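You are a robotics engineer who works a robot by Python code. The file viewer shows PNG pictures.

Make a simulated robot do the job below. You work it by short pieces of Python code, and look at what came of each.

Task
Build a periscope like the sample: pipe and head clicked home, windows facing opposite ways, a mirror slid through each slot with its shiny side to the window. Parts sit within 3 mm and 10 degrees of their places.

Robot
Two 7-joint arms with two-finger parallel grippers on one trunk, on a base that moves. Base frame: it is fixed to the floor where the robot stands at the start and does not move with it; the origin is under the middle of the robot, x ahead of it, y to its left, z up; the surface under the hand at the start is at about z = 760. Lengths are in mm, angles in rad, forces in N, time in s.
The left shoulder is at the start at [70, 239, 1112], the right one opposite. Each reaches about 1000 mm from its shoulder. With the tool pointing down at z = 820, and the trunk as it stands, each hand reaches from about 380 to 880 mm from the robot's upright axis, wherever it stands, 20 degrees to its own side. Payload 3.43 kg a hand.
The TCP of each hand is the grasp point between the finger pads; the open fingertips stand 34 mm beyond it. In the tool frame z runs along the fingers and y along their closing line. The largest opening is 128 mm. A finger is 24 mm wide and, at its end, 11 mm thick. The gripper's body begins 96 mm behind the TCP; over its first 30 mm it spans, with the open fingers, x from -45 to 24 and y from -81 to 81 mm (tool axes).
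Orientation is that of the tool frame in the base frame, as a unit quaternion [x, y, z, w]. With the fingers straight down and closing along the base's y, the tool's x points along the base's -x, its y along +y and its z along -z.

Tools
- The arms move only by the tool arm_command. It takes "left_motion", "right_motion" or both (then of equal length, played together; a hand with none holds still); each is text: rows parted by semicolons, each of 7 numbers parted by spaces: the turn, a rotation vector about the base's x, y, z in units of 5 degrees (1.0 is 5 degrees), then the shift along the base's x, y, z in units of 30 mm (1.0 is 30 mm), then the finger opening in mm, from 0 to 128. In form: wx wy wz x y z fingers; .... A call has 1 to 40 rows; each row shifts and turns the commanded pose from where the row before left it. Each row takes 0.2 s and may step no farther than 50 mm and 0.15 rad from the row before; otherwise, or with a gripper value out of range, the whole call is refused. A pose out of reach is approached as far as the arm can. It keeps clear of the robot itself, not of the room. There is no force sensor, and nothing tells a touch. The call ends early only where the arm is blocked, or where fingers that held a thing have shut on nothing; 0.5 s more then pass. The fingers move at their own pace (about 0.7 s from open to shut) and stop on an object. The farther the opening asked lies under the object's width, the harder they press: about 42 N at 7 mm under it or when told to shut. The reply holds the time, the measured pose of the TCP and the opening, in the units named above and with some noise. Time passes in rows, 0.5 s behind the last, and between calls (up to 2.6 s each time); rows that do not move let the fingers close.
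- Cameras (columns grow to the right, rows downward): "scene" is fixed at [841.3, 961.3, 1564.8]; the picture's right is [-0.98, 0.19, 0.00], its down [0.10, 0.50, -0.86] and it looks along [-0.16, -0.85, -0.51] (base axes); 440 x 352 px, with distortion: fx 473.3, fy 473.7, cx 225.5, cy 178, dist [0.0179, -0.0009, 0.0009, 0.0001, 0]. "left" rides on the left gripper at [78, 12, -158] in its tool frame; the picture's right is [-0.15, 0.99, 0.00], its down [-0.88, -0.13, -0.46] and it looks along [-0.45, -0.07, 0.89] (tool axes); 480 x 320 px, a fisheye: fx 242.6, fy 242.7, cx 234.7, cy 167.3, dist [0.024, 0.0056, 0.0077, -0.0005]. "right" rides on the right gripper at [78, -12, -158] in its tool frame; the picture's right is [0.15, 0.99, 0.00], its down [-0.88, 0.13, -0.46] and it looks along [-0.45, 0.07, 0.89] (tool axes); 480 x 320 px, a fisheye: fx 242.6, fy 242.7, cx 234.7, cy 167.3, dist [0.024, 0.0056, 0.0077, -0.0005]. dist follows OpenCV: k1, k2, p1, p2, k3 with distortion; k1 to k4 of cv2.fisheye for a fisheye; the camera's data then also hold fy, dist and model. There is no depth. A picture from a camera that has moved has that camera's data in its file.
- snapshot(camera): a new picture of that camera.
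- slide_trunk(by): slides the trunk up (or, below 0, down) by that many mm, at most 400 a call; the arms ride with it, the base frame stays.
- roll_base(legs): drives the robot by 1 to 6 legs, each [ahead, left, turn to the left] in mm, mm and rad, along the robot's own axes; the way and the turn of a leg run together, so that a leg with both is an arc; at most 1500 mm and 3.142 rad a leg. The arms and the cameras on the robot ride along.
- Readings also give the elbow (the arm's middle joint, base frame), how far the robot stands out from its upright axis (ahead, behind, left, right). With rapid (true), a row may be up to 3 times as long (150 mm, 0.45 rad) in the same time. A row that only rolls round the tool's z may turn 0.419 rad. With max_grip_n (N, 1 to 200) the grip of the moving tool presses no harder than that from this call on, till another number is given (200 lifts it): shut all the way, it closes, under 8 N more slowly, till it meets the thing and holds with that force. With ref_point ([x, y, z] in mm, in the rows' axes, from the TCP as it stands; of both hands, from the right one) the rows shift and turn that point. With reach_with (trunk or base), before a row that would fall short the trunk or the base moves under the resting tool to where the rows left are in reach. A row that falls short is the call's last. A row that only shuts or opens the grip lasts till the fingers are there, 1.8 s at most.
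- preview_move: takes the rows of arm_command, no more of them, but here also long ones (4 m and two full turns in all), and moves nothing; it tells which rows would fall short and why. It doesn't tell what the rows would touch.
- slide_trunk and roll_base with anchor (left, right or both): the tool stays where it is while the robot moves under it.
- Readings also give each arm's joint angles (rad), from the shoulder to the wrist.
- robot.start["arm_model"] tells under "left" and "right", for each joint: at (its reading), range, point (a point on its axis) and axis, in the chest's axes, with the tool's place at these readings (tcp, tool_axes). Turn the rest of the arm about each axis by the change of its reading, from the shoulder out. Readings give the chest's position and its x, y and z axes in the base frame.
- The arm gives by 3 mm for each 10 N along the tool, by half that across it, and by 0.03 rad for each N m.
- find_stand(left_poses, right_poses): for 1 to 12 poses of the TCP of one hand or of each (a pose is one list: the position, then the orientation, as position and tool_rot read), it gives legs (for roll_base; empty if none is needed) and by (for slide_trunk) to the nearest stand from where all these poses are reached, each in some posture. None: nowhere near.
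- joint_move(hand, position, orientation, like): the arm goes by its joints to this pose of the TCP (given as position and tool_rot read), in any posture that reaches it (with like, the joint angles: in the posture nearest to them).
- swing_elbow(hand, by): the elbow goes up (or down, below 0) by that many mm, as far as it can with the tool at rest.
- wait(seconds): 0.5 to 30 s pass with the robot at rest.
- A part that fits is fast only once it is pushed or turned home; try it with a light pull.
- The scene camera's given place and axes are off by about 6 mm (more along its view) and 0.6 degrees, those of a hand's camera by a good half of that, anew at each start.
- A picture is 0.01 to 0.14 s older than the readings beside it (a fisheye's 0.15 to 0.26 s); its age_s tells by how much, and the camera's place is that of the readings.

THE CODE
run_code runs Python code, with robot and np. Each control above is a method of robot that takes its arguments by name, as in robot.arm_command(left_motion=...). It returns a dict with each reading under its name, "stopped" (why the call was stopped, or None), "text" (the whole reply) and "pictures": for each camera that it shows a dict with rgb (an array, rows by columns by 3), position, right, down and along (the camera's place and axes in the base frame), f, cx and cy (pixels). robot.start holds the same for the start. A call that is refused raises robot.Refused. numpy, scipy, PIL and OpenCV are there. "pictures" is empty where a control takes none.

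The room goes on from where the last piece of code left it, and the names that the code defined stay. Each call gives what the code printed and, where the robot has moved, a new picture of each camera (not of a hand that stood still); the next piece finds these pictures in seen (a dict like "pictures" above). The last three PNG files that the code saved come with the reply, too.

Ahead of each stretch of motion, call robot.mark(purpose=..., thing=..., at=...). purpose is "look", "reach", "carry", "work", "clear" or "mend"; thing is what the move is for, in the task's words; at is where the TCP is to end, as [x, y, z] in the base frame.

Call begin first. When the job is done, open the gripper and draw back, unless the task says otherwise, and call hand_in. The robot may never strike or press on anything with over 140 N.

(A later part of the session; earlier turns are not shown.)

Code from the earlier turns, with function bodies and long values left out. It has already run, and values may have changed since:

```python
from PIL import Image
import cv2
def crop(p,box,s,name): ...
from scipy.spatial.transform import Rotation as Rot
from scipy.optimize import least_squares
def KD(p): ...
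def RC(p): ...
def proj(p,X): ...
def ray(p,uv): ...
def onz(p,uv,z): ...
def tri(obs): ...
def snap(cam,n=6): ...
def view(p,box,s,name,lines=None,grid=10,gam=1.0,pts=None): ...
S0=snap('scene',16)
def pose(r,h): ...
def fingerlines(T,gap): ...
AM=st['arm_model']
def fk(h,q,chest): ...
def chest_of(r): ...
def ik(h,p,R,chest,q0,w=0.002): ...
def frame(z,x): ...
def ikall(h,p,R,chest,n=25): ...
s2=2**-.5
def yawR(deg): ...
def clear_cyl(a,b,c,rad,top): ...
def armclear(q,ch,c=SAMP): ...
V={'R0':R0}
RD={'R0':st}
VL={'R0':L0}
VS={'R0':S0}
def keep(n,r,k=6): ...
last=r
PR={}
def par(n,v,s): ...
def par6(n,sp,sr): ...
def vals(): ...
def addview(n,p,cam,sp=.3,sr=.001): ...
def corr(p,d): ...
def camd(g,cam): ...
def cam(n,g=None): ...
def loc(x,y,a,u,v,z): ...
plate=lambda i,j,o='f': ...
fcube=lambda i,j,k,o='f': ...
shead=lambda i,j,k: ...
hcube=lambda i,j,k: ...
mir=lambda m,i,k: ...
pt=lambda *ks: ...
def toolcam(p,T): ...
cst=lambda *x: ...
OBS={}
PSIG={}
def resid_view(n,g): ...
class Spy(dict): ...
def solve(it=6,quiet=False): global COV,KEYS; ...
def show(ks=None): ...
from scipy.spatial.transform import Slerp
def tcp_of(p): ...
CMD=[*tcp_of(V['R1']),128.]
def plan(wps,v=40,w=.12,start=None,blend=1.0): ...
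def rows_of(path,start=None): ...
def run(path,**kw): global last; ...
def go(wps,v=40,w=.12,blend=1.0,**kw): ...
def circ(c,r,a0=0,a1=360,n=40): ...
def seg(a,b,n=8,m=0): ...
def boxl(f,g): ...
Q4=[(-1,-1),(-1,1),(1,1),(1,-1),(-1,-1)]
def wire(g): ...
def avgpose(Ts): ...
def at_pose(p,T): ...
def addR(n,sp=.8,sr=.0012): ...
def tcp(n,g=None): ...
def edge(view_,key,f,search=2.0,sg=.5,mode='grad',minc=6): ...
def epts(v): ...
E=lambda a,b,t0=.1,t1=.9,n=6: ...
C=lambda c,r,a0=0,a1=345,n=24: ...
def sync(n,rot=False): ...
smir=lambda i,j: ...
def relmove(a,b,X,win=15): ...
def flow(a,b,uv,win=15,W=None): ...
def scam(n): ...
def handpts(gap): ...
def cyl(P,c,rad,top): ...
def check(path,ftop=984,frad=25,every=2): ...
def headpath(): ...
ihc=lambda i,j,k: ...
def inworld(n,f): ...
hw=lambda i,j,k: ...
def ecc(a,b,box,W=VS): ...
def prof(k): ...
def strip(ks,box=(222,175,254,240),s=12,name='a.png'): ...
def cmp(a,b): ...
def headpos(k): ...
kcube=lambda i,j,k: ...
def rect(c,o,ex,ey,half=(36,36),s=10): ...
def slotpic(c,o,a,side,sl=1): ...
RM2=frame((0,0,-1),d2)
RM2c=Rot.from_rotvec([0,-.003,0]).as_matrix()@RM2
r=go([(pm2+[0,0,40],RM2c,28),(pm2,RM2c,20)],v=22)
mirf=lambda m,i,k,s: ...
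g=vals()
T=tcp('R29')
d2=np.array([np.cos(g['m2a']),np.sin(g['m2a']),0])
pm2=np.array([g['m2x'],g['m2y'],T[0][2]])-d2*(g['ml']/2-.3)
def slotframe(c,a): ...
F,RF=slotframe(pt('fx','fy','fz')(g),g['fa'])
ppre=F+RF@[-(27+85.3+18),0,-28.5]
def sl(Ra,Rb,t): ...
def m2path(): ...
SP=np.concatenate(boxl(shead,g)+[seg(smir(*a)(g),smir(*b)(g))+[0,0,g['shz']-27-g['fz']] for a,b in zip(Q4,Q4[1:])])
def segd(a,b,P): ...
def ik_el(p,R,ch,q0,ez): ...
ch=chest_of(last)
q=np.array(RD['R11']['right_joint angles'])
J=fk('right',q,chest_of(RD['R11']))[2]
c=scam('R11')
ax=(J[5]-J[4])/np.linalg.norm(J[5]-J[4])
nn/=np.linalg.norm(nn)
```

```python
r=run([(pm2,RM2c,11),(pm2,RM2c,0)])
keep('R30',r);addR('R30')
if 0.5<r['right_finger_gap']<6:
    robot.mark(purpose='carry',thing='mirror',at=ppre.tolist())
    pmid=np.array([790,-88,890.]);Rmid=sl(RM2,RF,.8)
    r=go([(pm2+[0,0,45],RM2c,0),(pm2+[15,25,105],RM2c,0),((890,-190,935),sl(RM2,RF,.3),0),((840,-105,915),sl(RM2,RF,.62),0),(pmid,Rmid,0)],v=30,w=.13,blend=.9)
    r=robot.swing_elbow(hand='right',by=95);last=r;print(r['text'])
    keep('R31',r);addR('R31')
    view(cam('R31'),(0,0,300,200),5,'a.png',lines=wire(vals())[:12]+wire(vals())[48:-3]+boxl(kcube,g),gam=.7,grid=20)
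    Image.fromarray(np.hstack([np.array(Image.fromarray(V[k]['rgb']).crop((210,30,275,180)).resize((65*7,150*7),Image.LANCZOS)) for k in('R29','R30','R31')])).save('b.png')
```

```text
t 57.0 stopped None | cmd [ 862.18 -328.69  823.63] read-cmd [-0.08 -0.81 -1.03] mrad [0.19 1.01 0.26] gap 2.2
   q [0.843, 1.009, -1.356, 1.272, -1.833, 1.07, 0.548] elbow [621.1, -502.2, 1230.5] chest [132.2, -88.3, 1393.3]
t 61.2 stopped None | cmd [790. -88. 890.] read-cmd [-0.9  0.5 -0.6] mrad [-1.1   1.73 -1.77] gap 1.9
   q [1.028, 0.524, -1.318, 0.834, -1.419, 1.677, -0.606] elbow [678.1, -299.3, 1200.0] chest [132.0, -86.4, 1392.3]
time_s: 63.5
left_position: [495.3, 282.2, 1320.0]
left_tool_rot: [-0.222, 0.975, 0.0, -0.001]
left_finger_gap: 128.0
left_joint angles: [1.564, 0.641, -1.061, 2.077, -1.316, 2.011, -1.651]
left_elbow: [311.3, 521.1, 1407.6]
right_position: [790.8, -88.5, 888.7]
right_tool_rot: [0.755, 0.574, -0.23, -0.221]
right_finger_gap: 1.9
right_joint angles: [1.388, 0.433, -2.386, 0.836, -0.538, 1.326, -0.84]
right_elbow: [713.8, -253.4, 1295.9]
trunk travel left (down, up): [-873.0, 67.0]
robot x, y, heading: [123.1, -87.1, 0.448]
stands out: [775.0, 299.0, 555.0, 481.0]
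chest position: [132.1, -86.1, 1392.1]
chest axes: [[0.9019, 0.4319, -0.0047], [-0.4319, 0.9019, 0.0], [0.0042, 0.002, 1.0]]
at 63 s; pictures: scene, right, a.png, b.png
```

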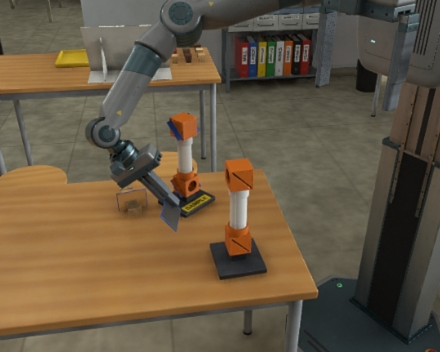

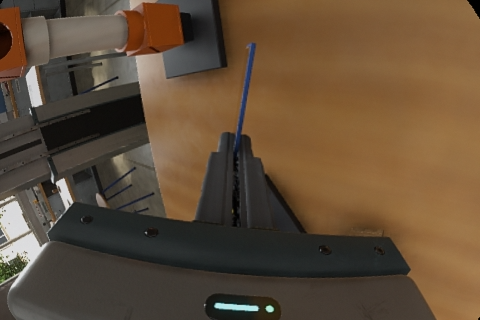

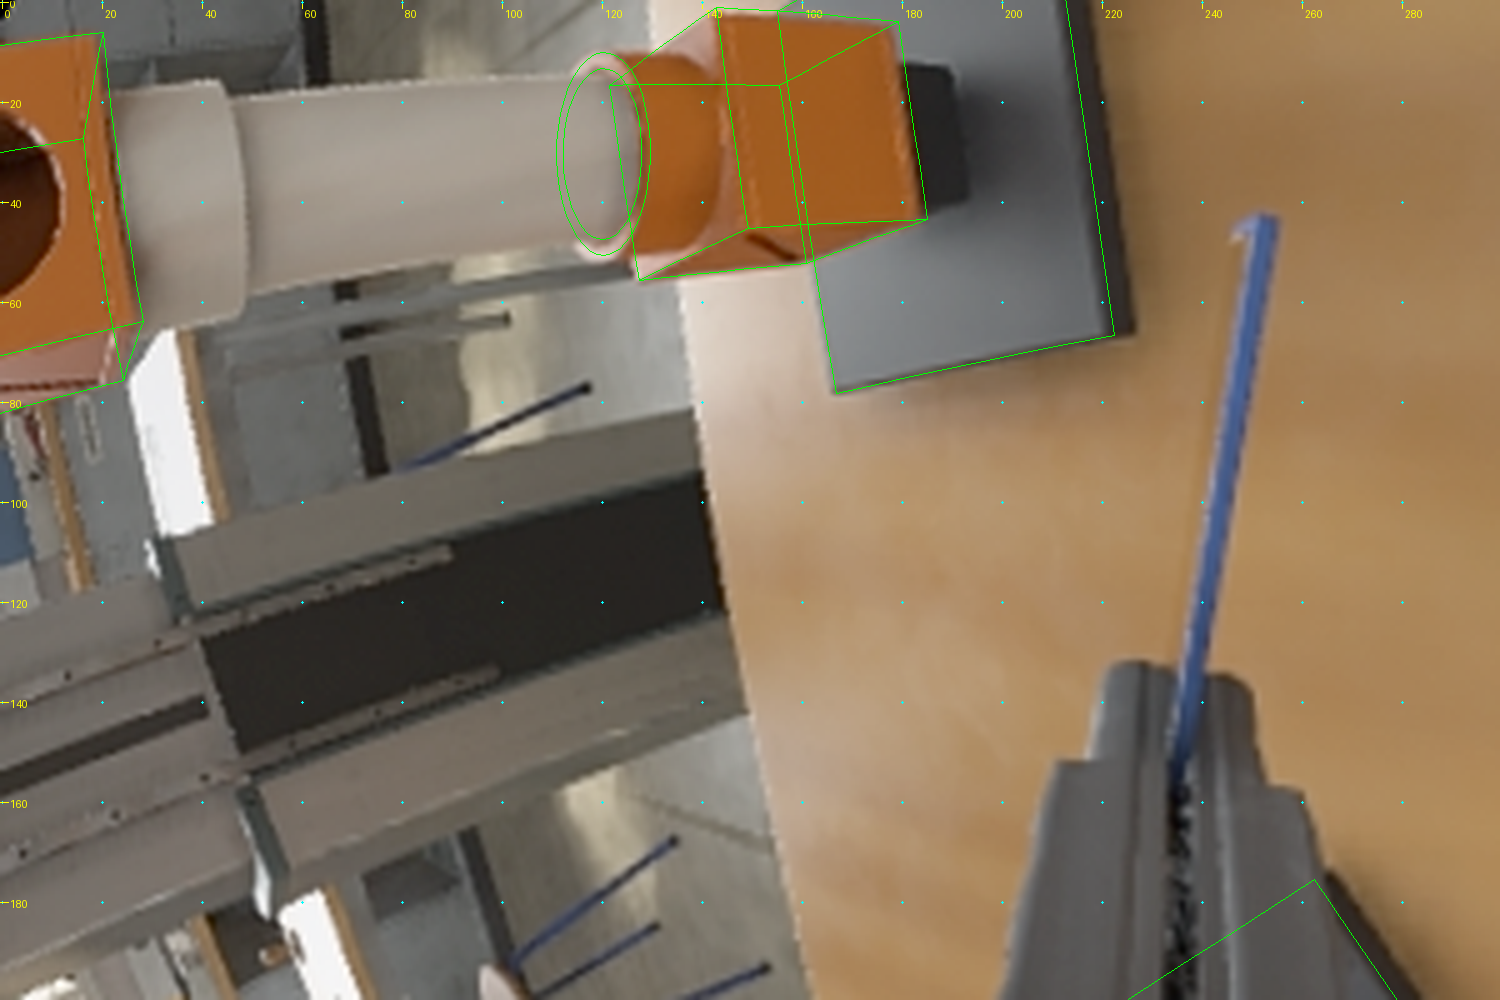

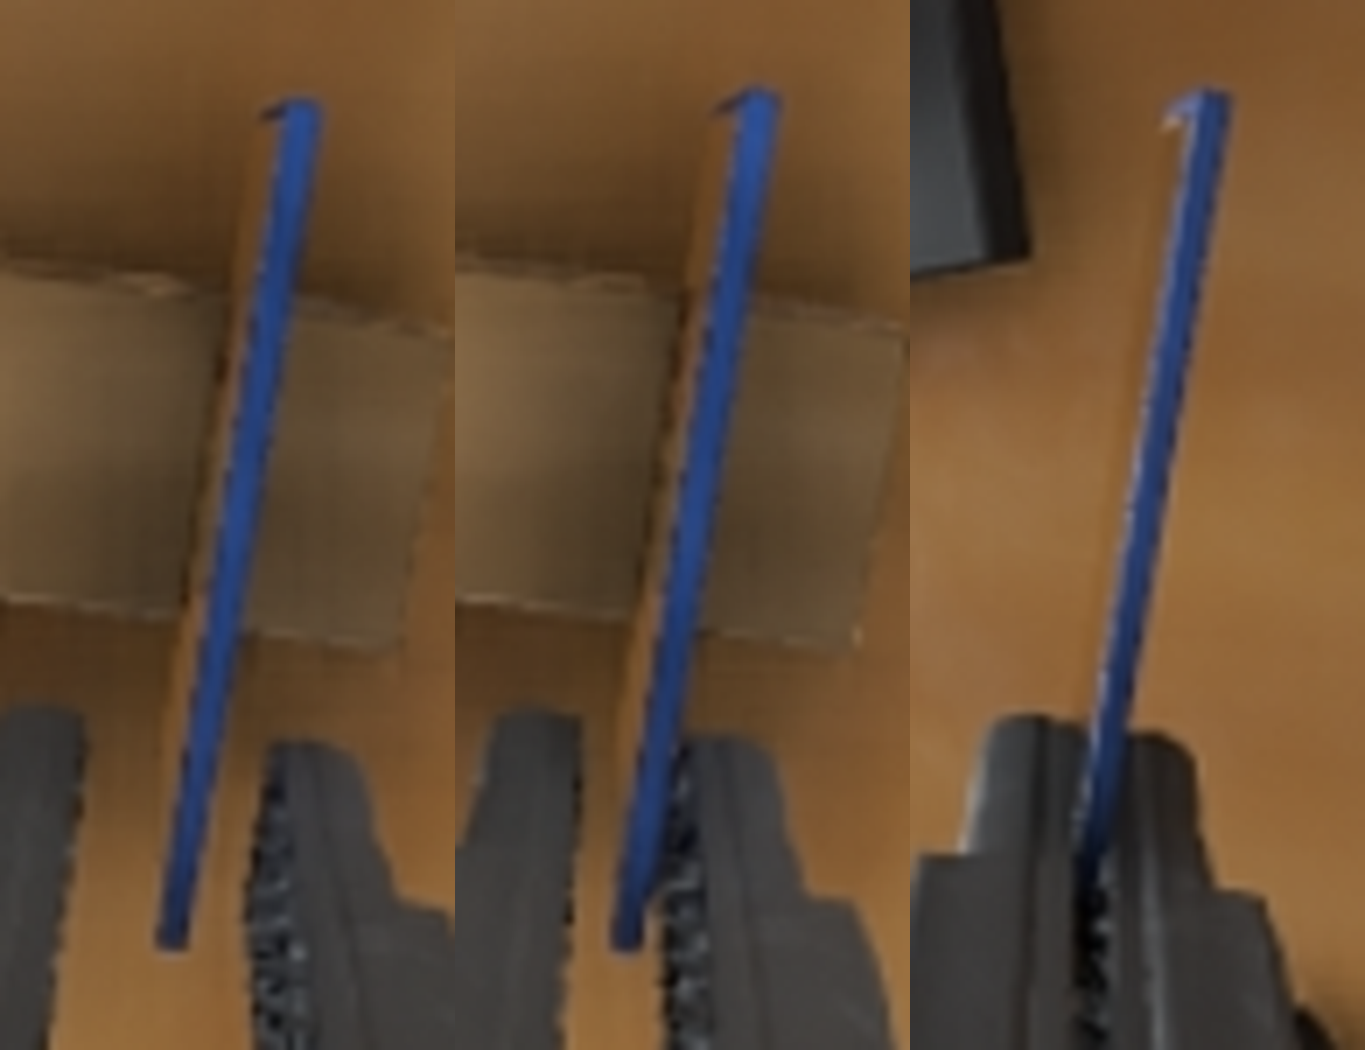

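```python
V['R31o']=V['R31'];keep('R31',last,10);addR('R31');print(flow('R31o','R31',[(185,43),(167,78),(252,44)]),V['R31']['position']-V['R31o']['position'])
view(cam('R31'),(110,0,235,85),12,'a.png',gam=.7)
view(cam('R31'),(0,0,70,90),12,'b.png',gam=.7)
T=tcp('R31')
par('j2x',43,1);par('j2z',29.5,1);par('j2y',0,.3);par('j2a',0,.006);par('j2b',0,.006);par('j2c',0,.006)
def imir(m,i,k,s=0): return lambda g:np.array([g[m+'x'],g[m+'y'],g[m+'z']])+cv2.Rodrigues(np.array([g[m+'a'],g[m+'b'],g[m+'c']]))[0]@[i*g['ml']/2,s*1.5,-k*g['mw']/2]
def mirlines(m,n,g): 
    T=tcp(n,g);return [seg(imir(m,*a)(g),imir(m,*b)(g))@T[1].T+T[0] for a,b in zip(Q4,Q4[1:])]
g=vals()
def addS(n): p=dict(S0);p['rgb']=VS[n]['rgb'];addview('S'+n,p,'cS')
addS('R31');addview('LR31',VL['R31'],'cL',1.2,.0017)
view(cam('SR31'),(140,175,200,245),10,'c1.png',lines=mirlines('j2','R31',g));view(cam('LR31'),(70,75,170,145),10,'c2.png',lines=mirlines('j2','R31',g))
Image.fromarray(np.hstack([np.array(Image.open(f)) for f in('c1.png','c2.png')])).save('c.png')
import os;os.remove('c1.png');os.remove('c2.png')
```

```text
[[-0.    0.01]
 [-0.03 -0.  ]
 [ 0.   -0.  ]] [-0.  0.  0.]
at 63 s; pictures: a.png, b.png, c.png
```

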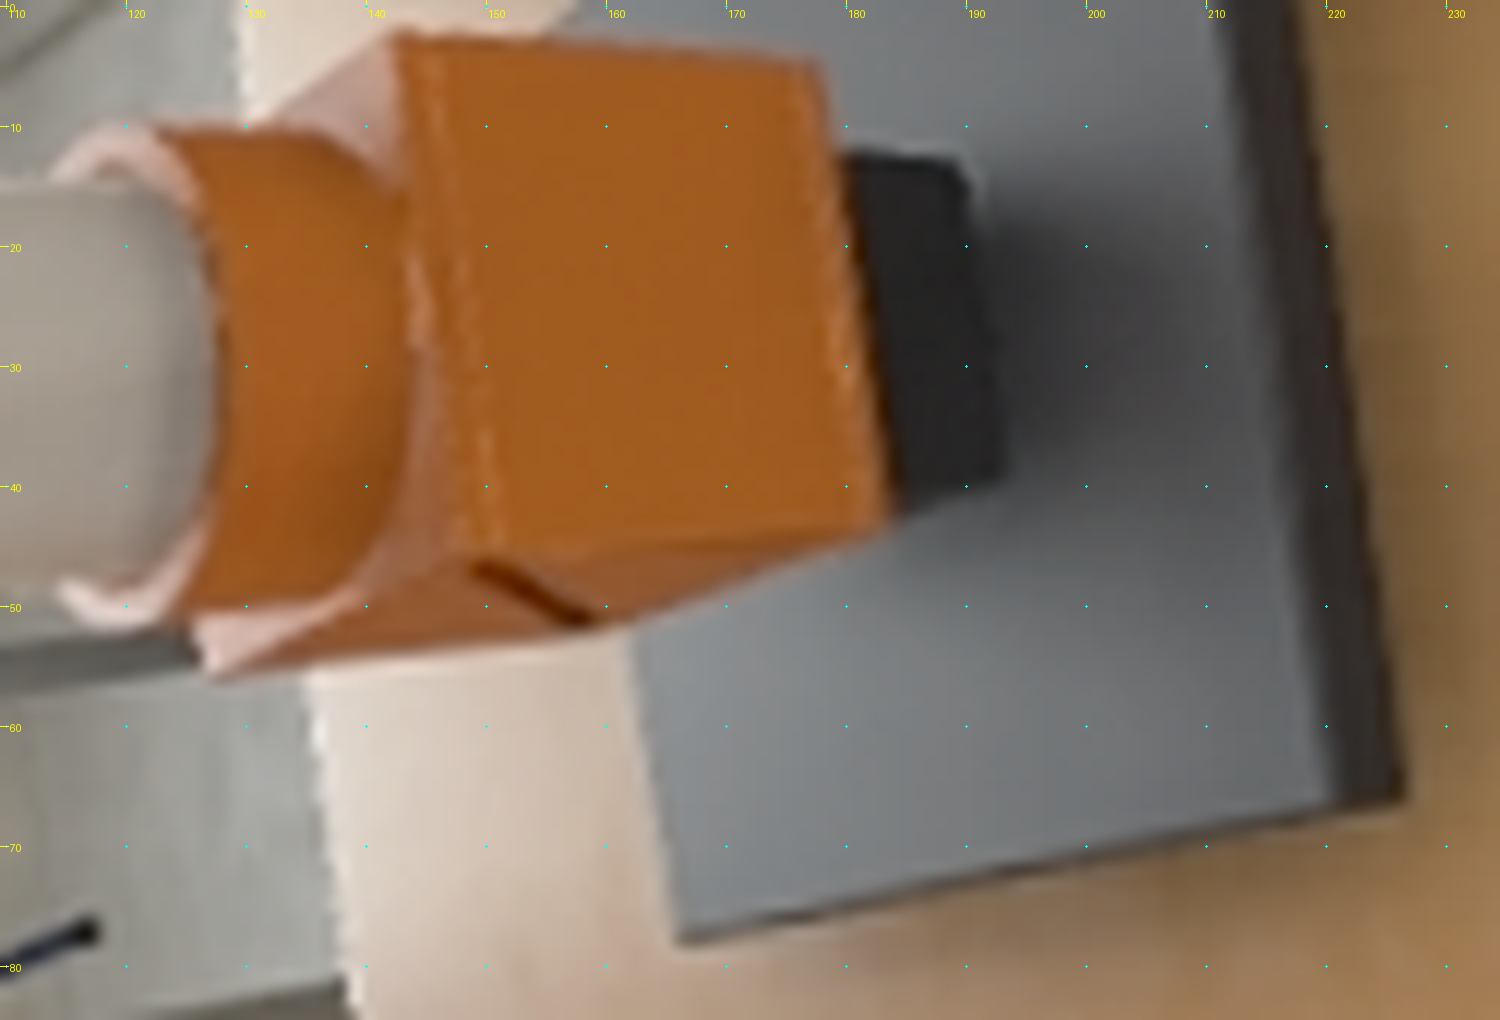

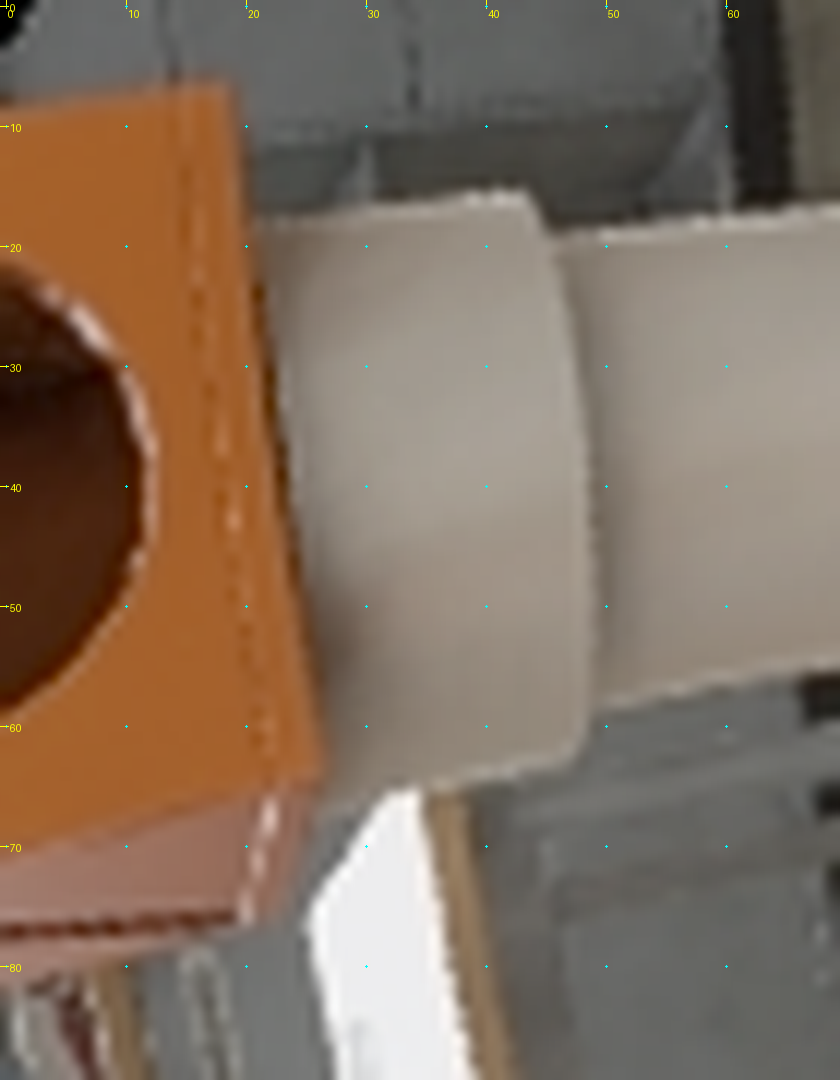

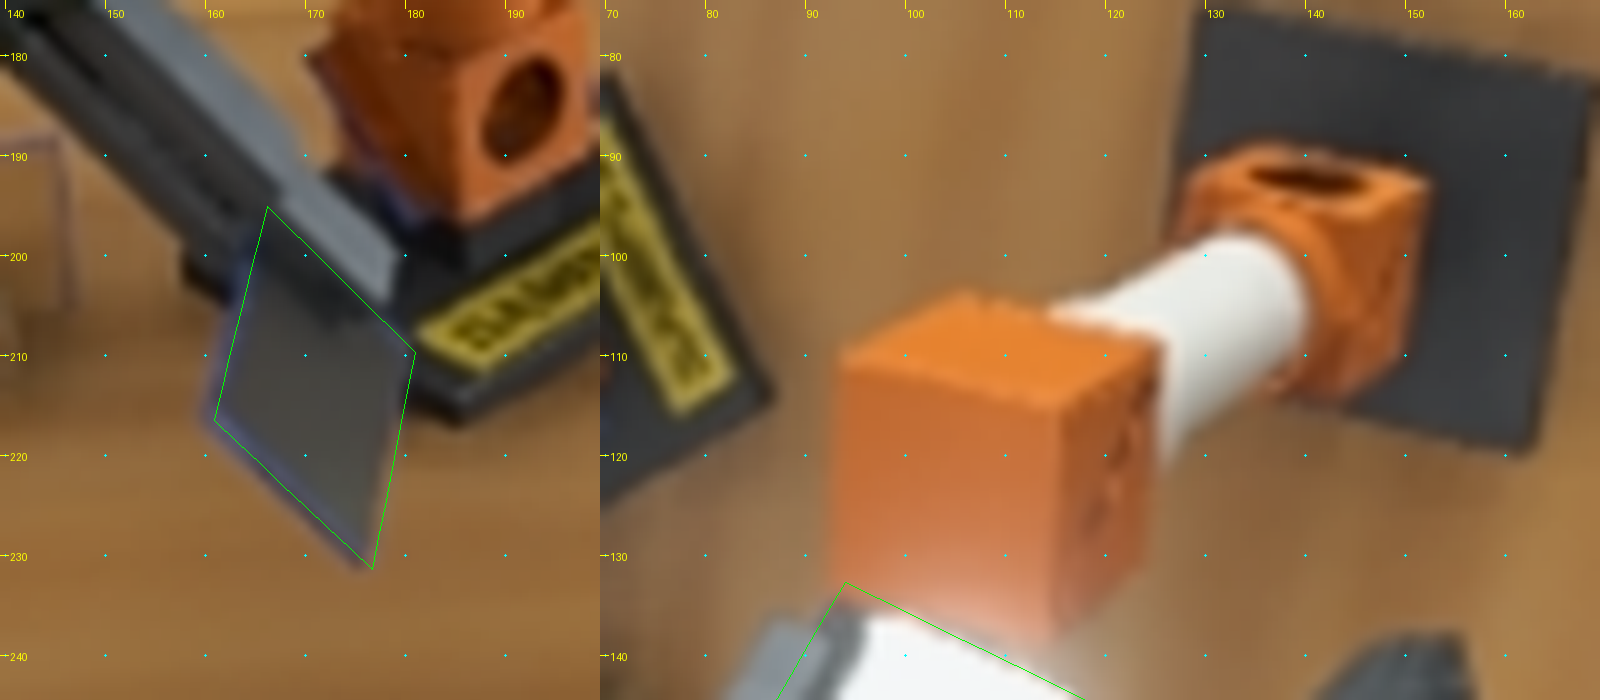

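```python
addR('R31',1.0,.002)
par('slL',63,2);par('slu',0,.7);par('sln',0,.7)
fslot=lambda i,side=-1:(lambda g:loc(g['fx'],g['fy'],g['fa'],s2*(i*g['slL']/2+g['slu']-g['sln']),side*g['ay']/2,g['fz']+s2*(i*g['slL']/2+g['slu']+g['sln'])))
kslot=lambda i,side=-1:(lambda g:loc(g['kx'],g['ky'],g['ka'],s2*(i*g['slL']/2-g['slu']+g['sln']),side*g['ay']/2,g['kz']-g['ah']/2+s2*(i*g['slL']/2-g['slu']-g['sln'])))
OBS['R31']=[(fcube(1,1,1),(142,2)),(fcube(1,1,-1),(177.7,4.6)),(fcube(1,-1,-1),(184.2,43.4)),(fcube(-1,-1,1),(126.8,56.3)),(plate(-1,-1),(165.8,77.8)),(plate(1,-1),(220.7,66.2)),(kcube(1,1,-1),(18.8,6.1)),(kcube(1,-1,-1),(26.8,63.7)),(kcube(-1,-1,-1),(22.4,76.2)),(fslot(1),(149.5,46.3)),(fslot(-1),(157.8,51.6))]
OBS['TR31']=[(imir('j2',1,1),(252.9,42.1)),(imir('j2',1,-1),(247.2,46.6))];PSIG['TR31']=.5
OBS['TR30']=[(imir('j2',1,1),(253.2,41.8)),(imir('j2',-1,1),(234,165.6))]
OBS['SR31']=[(inworld('R31',imir('j2',1,1)),(160,216.3)),(inworld('R31',imir('j2',1,-1)),(175.8,231.5))]
OBS['LR31']=[(plate(1,1),(162.6,120.2)),(plate(-1,1,'s'),(86.6,114.6)),(fcube(-1,1,-1),(152.5,92.7)),(kcube(-1,-1,1),(93.3,109.8)),(kcube(-1,1,1),(115.3,115.3)),(kcube(-1,1,-1),(126,108.5)),(kcube(-1,-1,-1),(105,103.5)),(kcube(1,-1,1),(91.8,133.7))]
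solve(3)
for it in range(2):
    v='R31'
    edge(v,'c1',E(fcube(1,1,1),fcube(1,1,-1)),1.5);edge(v,'c2',E(fcube(1,1,-1),fcube(1,-1,-1)),1.5);edge(v,'c3',E(fcube(1,-1,-1),fcube(-1,-1,-1)),1.5);edge(v,'c4',E(fcube(-1,-1,1),fcube(-1,-1,-1),.3,.9,4),1.5)
    edge(v,'sl',E(fslot(1),fslot(-1),.15,.85,4),1.5,mode='dark')
    edge(v,'k1',E(kcube(1,1,-1),kcube(1,-1,-1)),1.5);edge(v,'k2',E(kcube(1,1,-1),kcube(1,1,1),.03,.25,3),1.5)
    edge('TR31','m',E(imir('j2',1,1),imir('j2',-1,1),.05,.7,8),2,.4,mode='blue')
    solve(2)
show('fx fy fa fz kx ky ka kz a ay ah slL slu sln j2x j2y j2z j2a j2b j2c cR0 cR1 cR2 cR3 cR4 cR5');show(' '.join(f'vR31_{i}' for i in range(6)))
g=vals();print(tcp('R31')[0],CMD[0],Rot.from_matrix(tcp('R31')[1]@CMD[1].T).as_rotvec()*1e3)
XR=[f(g) for f in(mir('m1',1,1),mir('m1',-1,1),mir('m1',1,-1),mir('m1',-1,-1),plate(1,1,'s'),plate(-1,1,'s'),mir('m2',1,1))]
print(relmove('R29','R30',XR,11))
view(cam('LR31'),(50,90,150,180),10,'a.png',lines=mirlines('j2','R31',g)+boxl(kcube,g))
view(cam('R31'),(110,0,235,85),10,'b.png',gam=.7,lines=boxl(fcube,g)+[seg(fslot(1)(g),fslot(-1)(g))])
```

```text
{'S': 0.48, 'L0': 0.61, 'R0': 0.81, 'R1': 0.7, 'L1': 0.67, 'TR': 1.07, 'TL': 0.87, 'R2': 0.7, 'R3': 0.62, 'R4': 0.57, 'TR4': 0.83, 'R9': 0.97, 'R10': 0.63, 'R11': 0.57, 'R12': 0.62, 'TR12': 0.87, 'SR12': 0.68, 'R13': 0.52, 'R14': 0.51, 'R27': 0.58, 'R28': 0.36, 'R29': 0.52, 'TR30': 0.56, 'R31': 0.66, 'TR31': 1.67, 'SR31': 0.29, 'LR31': 0.63}
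{'S': 0.48, 'L0': 0.61, 'R0': 0.81, 'R1': 0.7, 'L1': 0.67, 'TR': 1.08, 'TL': 0.87, 'R2': 0.7, 'R3': 0.62, 'R4': 0.57, 'TR4': 0.83, 'R9': 0.97, 'R10': 0.63, 'R11': 0.58, 'R12': 0.62, 'TR12': 0.86, 'SR12': 0.68, 'R13': 0.52, 'R14': 0.51, 'R27': 0.58, 'R28': 0.36, 'R29': 0.52, 'TR30': 0.79, 'R31': 0.67, 'TR31': 1.02, 'SR31': 0.22, 'LR31': 0.61}
{'S': 0.48, 'L0': 0.61, 'R0': 0.81, 'R1': 0.7, 'L1': 0.67, 'TR': 1.08, 'TL': 0.87, 'R2': 0.71, 'R3': 0.62, 'R4': 0.57, 'TR4': 0.83, 'R9': 0.97, 'R10': 0.63, 'R11': 0.58, 'R12': 0.62, 'TR12': 0.86, 'SR12': 0.68, 'R13': 0.52, 'R14': 0.51, 'R27': 0.58, 'R28': 0.36, 'R29': 0.52, 'TR30': 0.87, 'R31': 0.66, 'TR31': 1.03, 'SR31': 0.21, 'LR31': 0.61}
fx 630.1±0.3; fy 45.6±0.3; fa 0.0380±0.0022; fz 825.4±0.6; kx 628.9±0.4; ky 45.4±0.4; ka 0.0421±0.0048; kz 1037.8±0.6; a 53.6±0.2; ay 53.7±0.1; ah 54.1±0.3; slL 62.3±1.9; slu 0.1±0.7; sln 0.1±0.4; j2x 42.7±0.3; j2y -0.0326±0.1896; j2z 28.9±0.7; j2a 0.0022±0.0045; j2b -0.0047±0.0054; j2c -0.0010±0.0034; cR0 2.2±0.2; cR1 0.2±0.3; cR2 -0.2±0.5; cR3 0.0000±0.0010; cR4 -0.0035±0.0009; cR5 0.0022±0.0012
vR31_0 1.1±0.6; vR31_1 0.4±0.6; vR31_2 -0.8±0.6; vR31_3 0.0008±0.0015; vR31_4 0.0017±0.0016; vR31_5 0.0006±0.0017
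[792.75 -88.53 888.34] [790. -88. 890.] [ 0.04 -0.68 -2.86]
(array([-0.86, -0.1 , -2.54]), array([-0.33, -5.59,  0.87]), 0.1)
at 63 s; pictures: a.png, b.png
```

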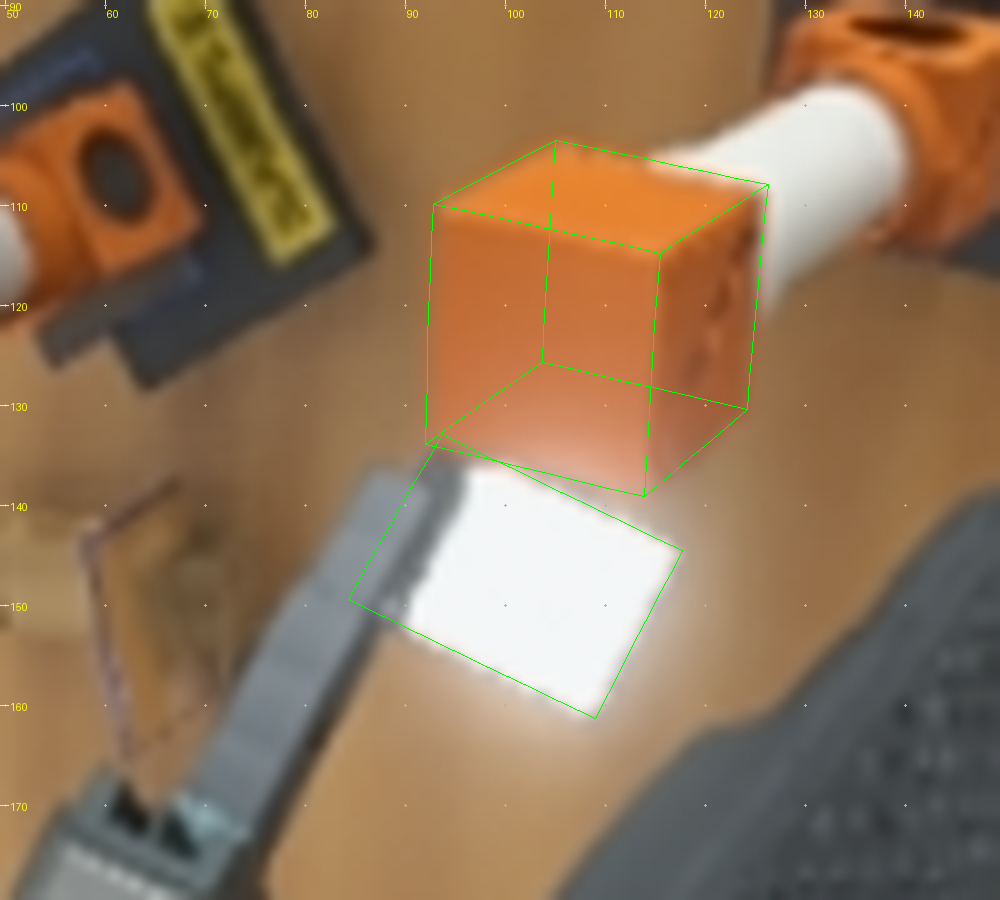

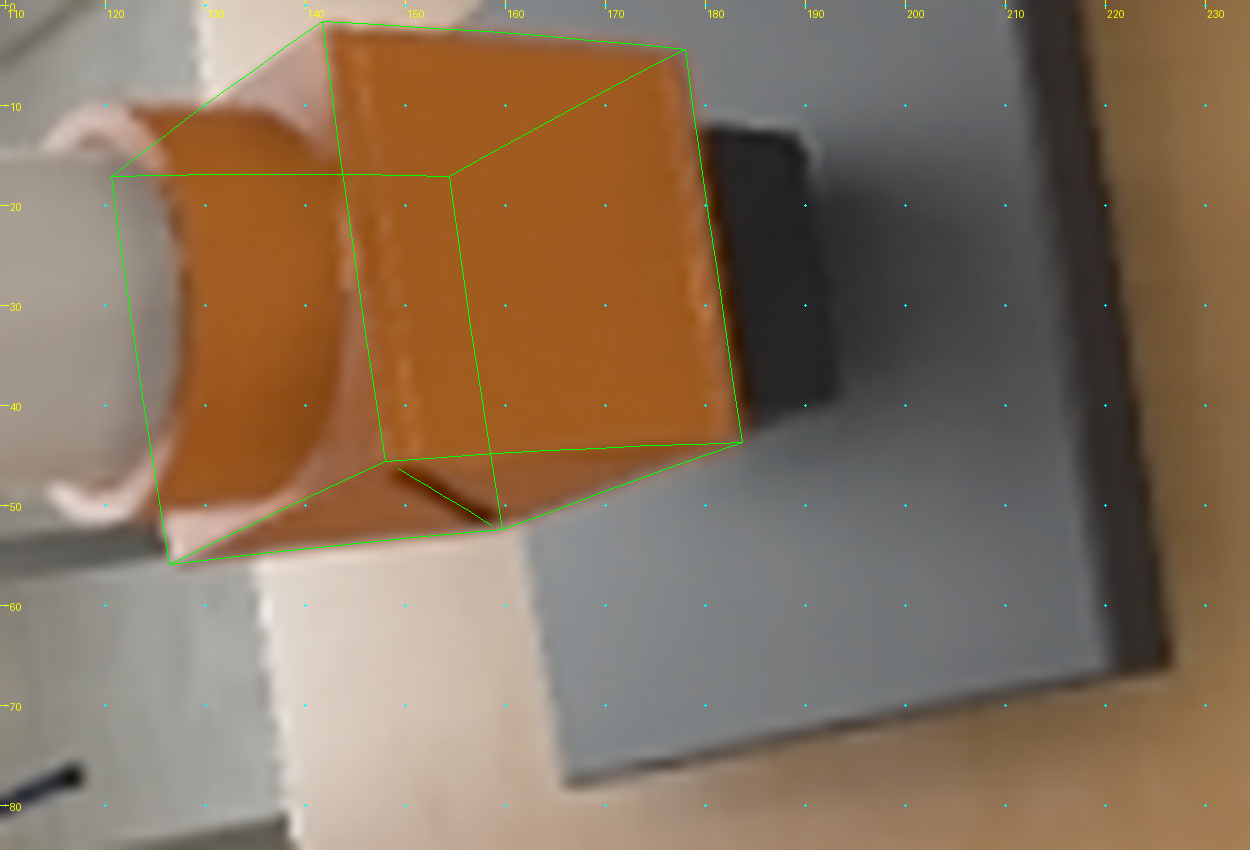

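```python
uv=np.array([u for _,u in OBS['R29']]);fl=flow('R29','R30',uv,11)
OBS['R30']=[(f,tuple(u+d)) for (f,_),u,d in zip(OBS['R29'],uv,fl)];PSIG['R30']=.4;solve(2,True)
def inhand(m,j,n,flip=1):
    g=vals();T=tcp(n);c=T[1].T@(mir(m,0,0)(g)-T[0]);dx=T[1].T@(mir(m,flip,0)(g)-mir(m,0,0)(g));b=-dx[2]/dx[0];print('in hand',c,b)
    PR[j+'x']=[c[0],c[0],.61];PR[j+'z']=[c[2],c[2],.7];PR[j+'b']=[b,b,.003]
inhand('m2','j2','R30')
lw=lambda i,k:inworld('R31',imir('j2',i,k,-1))
par('shr',0,2)
def shiny(n,j,i,k):
    def f(g):
        T=tcp(n,g);return T[1]@imir(j,i*(1-2*g['shr']/g['ml']),k*(1-2*g['shr']/g['mw']),-1)(g)+T[0]
    return f
edge('LR31','a',E(shiny('R31','j2',1,1),shiny('R31','j2',-1,1),.1,.65,4),1.5);edge('LR31','b',E(shiny('R31','j2',1,-1),shiny('R31','j2',-1,-1),.1,.6,4),1.5)
solve(3);show('j2x j2y j2z j2a j2b j2c shr fx fy fz')
g=vals();sync('R31');print(CMD[0])
def target(j,c,a,gap,g):
    F,RF=slotframe(c,a);Rm=cv2.Rodrigues(np.array([g[j+'a'],g[j+'b'],g[j+'c']]))[0];R=RF@Rm.T
    return F+RF@[-(gap+27+g['ml']/2),0,0]-R@[g[j+'x'],g[j+'y'],g[j+'z']],R
ppre,RT=target('j2',pt('fx','fy','fz')(g),g['fa'],12,g);print(ppre)
path=plan([(ppre+[50,-3,18],sl(Rmid,RT,.7),0),(ppre,RT,0)],v=25);check(path,1037,38,1)
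```

```text
in hand [42.95  0.26 28.11] -0.001972183464229568
{'S': 0.47, 'L0': 0.61, 'R0': 0.81, 'R1': 0.7, 'L1': 0.67, 'TR': 1.05, 'TL': 0.87, 'R2': 0.71, 'R3': 0.62, 'R4': 0.58, 'TR4': 0.83, 'R9': 0.97, 'R10': 0.63, 'R11': 0.59, 'R12': 0.62, 'TR12': 0.86, 'SR12': 0.69, 'R13': 0.52, 'R14': 0.51, 'R27': 0.58, 'R28': 0.35, 'R29': 0.51, 'R30': 106.99, 'TR30': 0.82, 'R31': 0.66, 'TR31': 1.15, 'SR31': 0.18, 'LR31': 0.55}
j2x 42.8±0.3; j2y -0.0821±0.1887; j2z 28.1±0.5; j2a 0.0019±0.0045; j2b -0.0031±0.0029; j2c -0.0012±0.0034; shr -0.7±0.6; fx 630.1±0.3; fy 45.5±0.3; fz 825.5±0.6
[792.77 -88.56 888.32]
[654.63 -78.49 845.34]
0 [783. -88. 886.] err 0.0 margin 0.18 elbow [ 711. -246. 1289.] forearm axis to sample/own 152 281 hand 82 134
1 [766. -86. 881.] err 0.0 margin 0.18 elbow [ 711. -249. 1290.] forearm axis to sample/own 145 270 hand 77 121
2 [745. -85. 875.] err 0.0 margin 0.18 elbow [ 711. -251. 1290.] forearm axis to sample/own 136 256 hand 73 106
3 [723. -83. 869.] err 0.0 margin 0.18 elbow [ 711. -253. 1288.] forearm axis to sample/own 127 240 hand 71 93
4 [702. -81. 862.] err 0.0 margin 0.18 elbow [ 710. -253. 1285.] forearm axis to sample/own 118 224 hand 70 83
5 [681. -80. 855.] err 0.0 margin 0.18 elbow [ 709. -253. 1282.] forearm axis to sample/own 109 207 hand 70 77
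6 [664. -79. 849.] err 0.0 margin 0.18 elbow [ 708. -253. 1278.] forearm axis to sample/own 102 194 hand 72 70
7 [655. -78. 845.] err 0.0 margin 0.18 elbow [ 707. -252. 1276.] forearm axis to sample/own 98 186 hand 73 64
[ 1.33  0.43 -2.39  1.15 -0.61  1.18 -0.94] every row is in reach
at 63 s; pictures: scene
```

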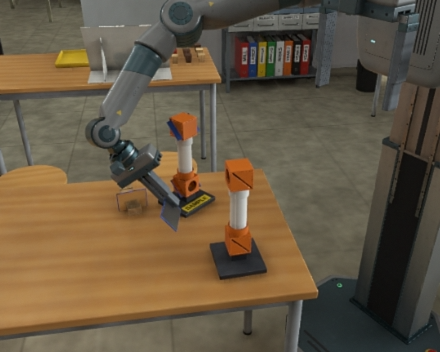

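```python
OBS['R30']=[o for o,d in zip(OBS['R30'],fl) if np.abs(d).max()<6];print(fl)
robot.mark(purpose='carry',thing='mirror',at=ppre.tolist())
r=run(path);V['R32o']=snap('right',2)
```

```text
[[  0.71  -1.44]
 [-41.89 166.33]
 [ -1.05  -1.52]
 [ -1.81   0.29]
 [ -0.83  -0.78]
 [ -0.92   0.25]
 [ -0.94   0.63]
 [ -1.58   0.95]]
t 66.4 stopped None | cmd [654.63 -78.49 845.34] read-cmd [-3.43  0.09  1.26] mrad [1.17 0.68 0.74] gap 1.9
   q [1.251, 0.51, -2.157, 1.185, -0.829, 1.251, -0.815] elbow [699.5, -287.5, 1258.0] chest [131.8, -86.3, 1392.6]
at 66 s; pictures: scene, right
```

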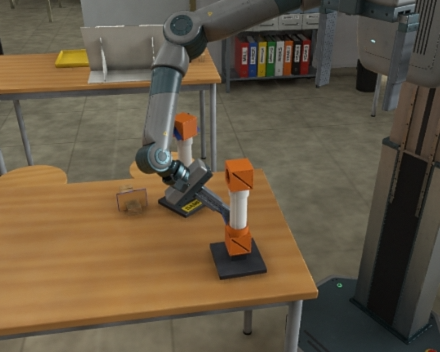

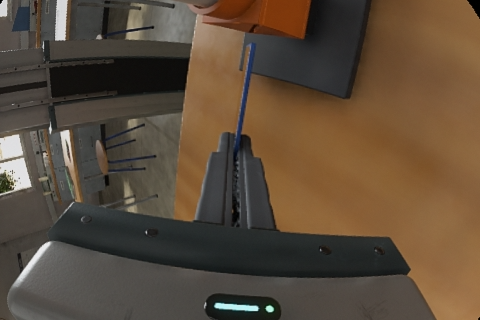

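```python
keep('R32',last,10);addR('R32',1.2,.002);addS('R32');addview('LR32',VL['R32'],'cL',1.2,.0017)
print(V['R32']['position']-V['R32o']['position'],flow('R32o','R32',[(200,20),(300,40)]))
g=vals()
view(cam('R32'),(190,0,320,80),11,'a.png',gam=.7)
view(cam('R32'),(40,0,400,130),4,'b.png',gam=.7,lines=boxl(fcube,g)+wire(g)[48:-3]+[seg(fslot(1)(g),fslot(-1)(g))],grid=20)
def two(c1,b1,c2,b2,s,name,**k):
    view(c1,b1,s,'/tmp/c1.png',**k);view(c2,b2,s,'/tmp/c2.png',**k);Image.fromarray(np.hstack([np.array(Image.open(f)) for f in('/tmp/c1.png','/tmp/c2.png')])).save(name)
two(cam('SR32'),(200,195,260,265),cam('LR32'),(85,70,160,140),11,'c.png',lines=mirlines('j2','R32',g))
```

```text
[ 0. -0.  0.] [[-0.    0.01]
 [ 0.02  0.01]]
at 66 s; pictures: c1.png, c2.png, c.png
```

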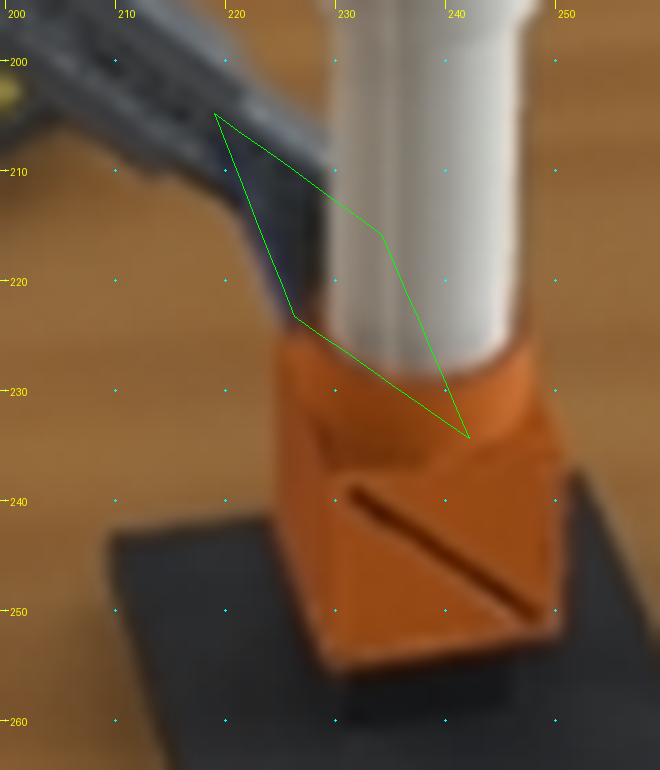

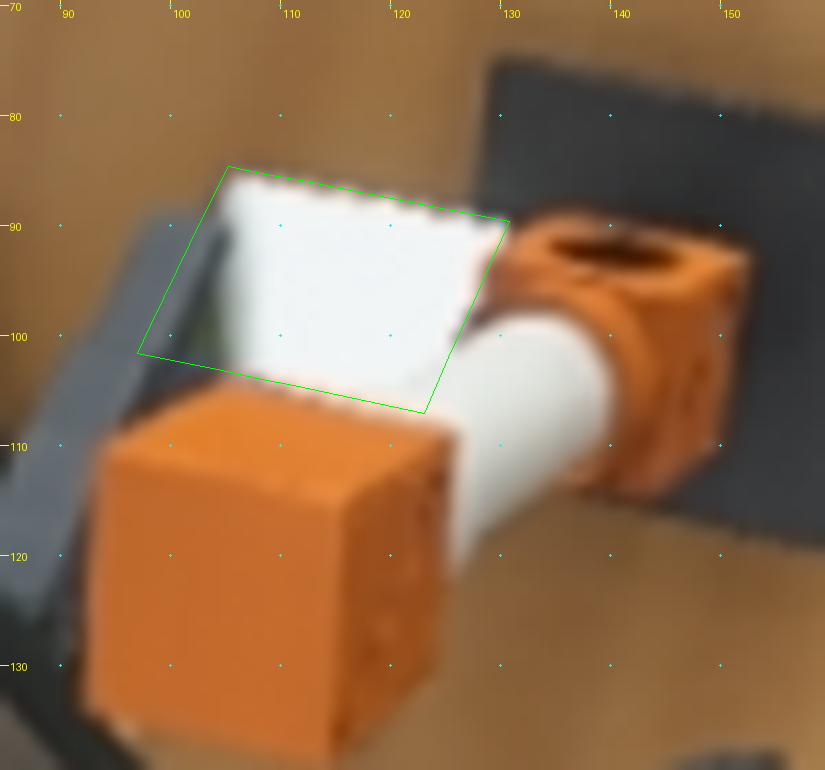

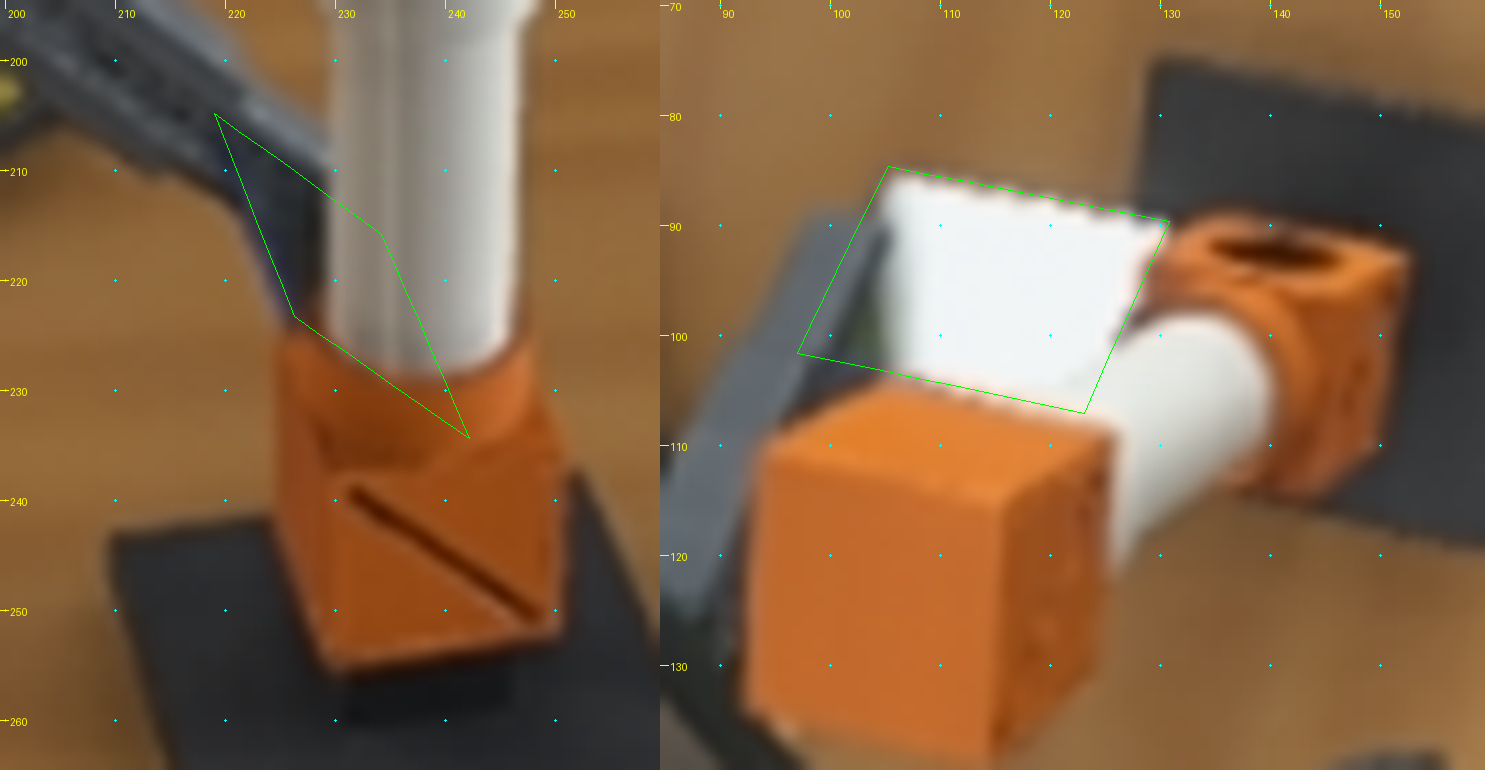

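```python
def two(c1,b1,c2,b2,s,name,**k):
    view(c1,b1,s,'/tmp/c1.bmp',**k);view(c2,b2,s,'/tmp/c2.bmp',**k);Image.fromarray(np.hstack([np.array(Image.open(f)) for f in('/tmp/c1.bmp','/tmp/c2.bmp')])).save(name)
view(cam('R32'),(190,0,320,80),11,'a.png',gam=.7)
view(cam('R32'),(170,0,390,120),6,'b.png',gam=.7,lines=boxl(fcube,g)+wire(g)[48:-3]+[seg(fslot(1)(g),fslot(-1)(g))],grid=10)
view(cam('R32'),(232,15,272,55),22,'c.png',gam=.7,grid=5)
```

```text
at 66 s; pictures: a.png, b.png, c.png
```

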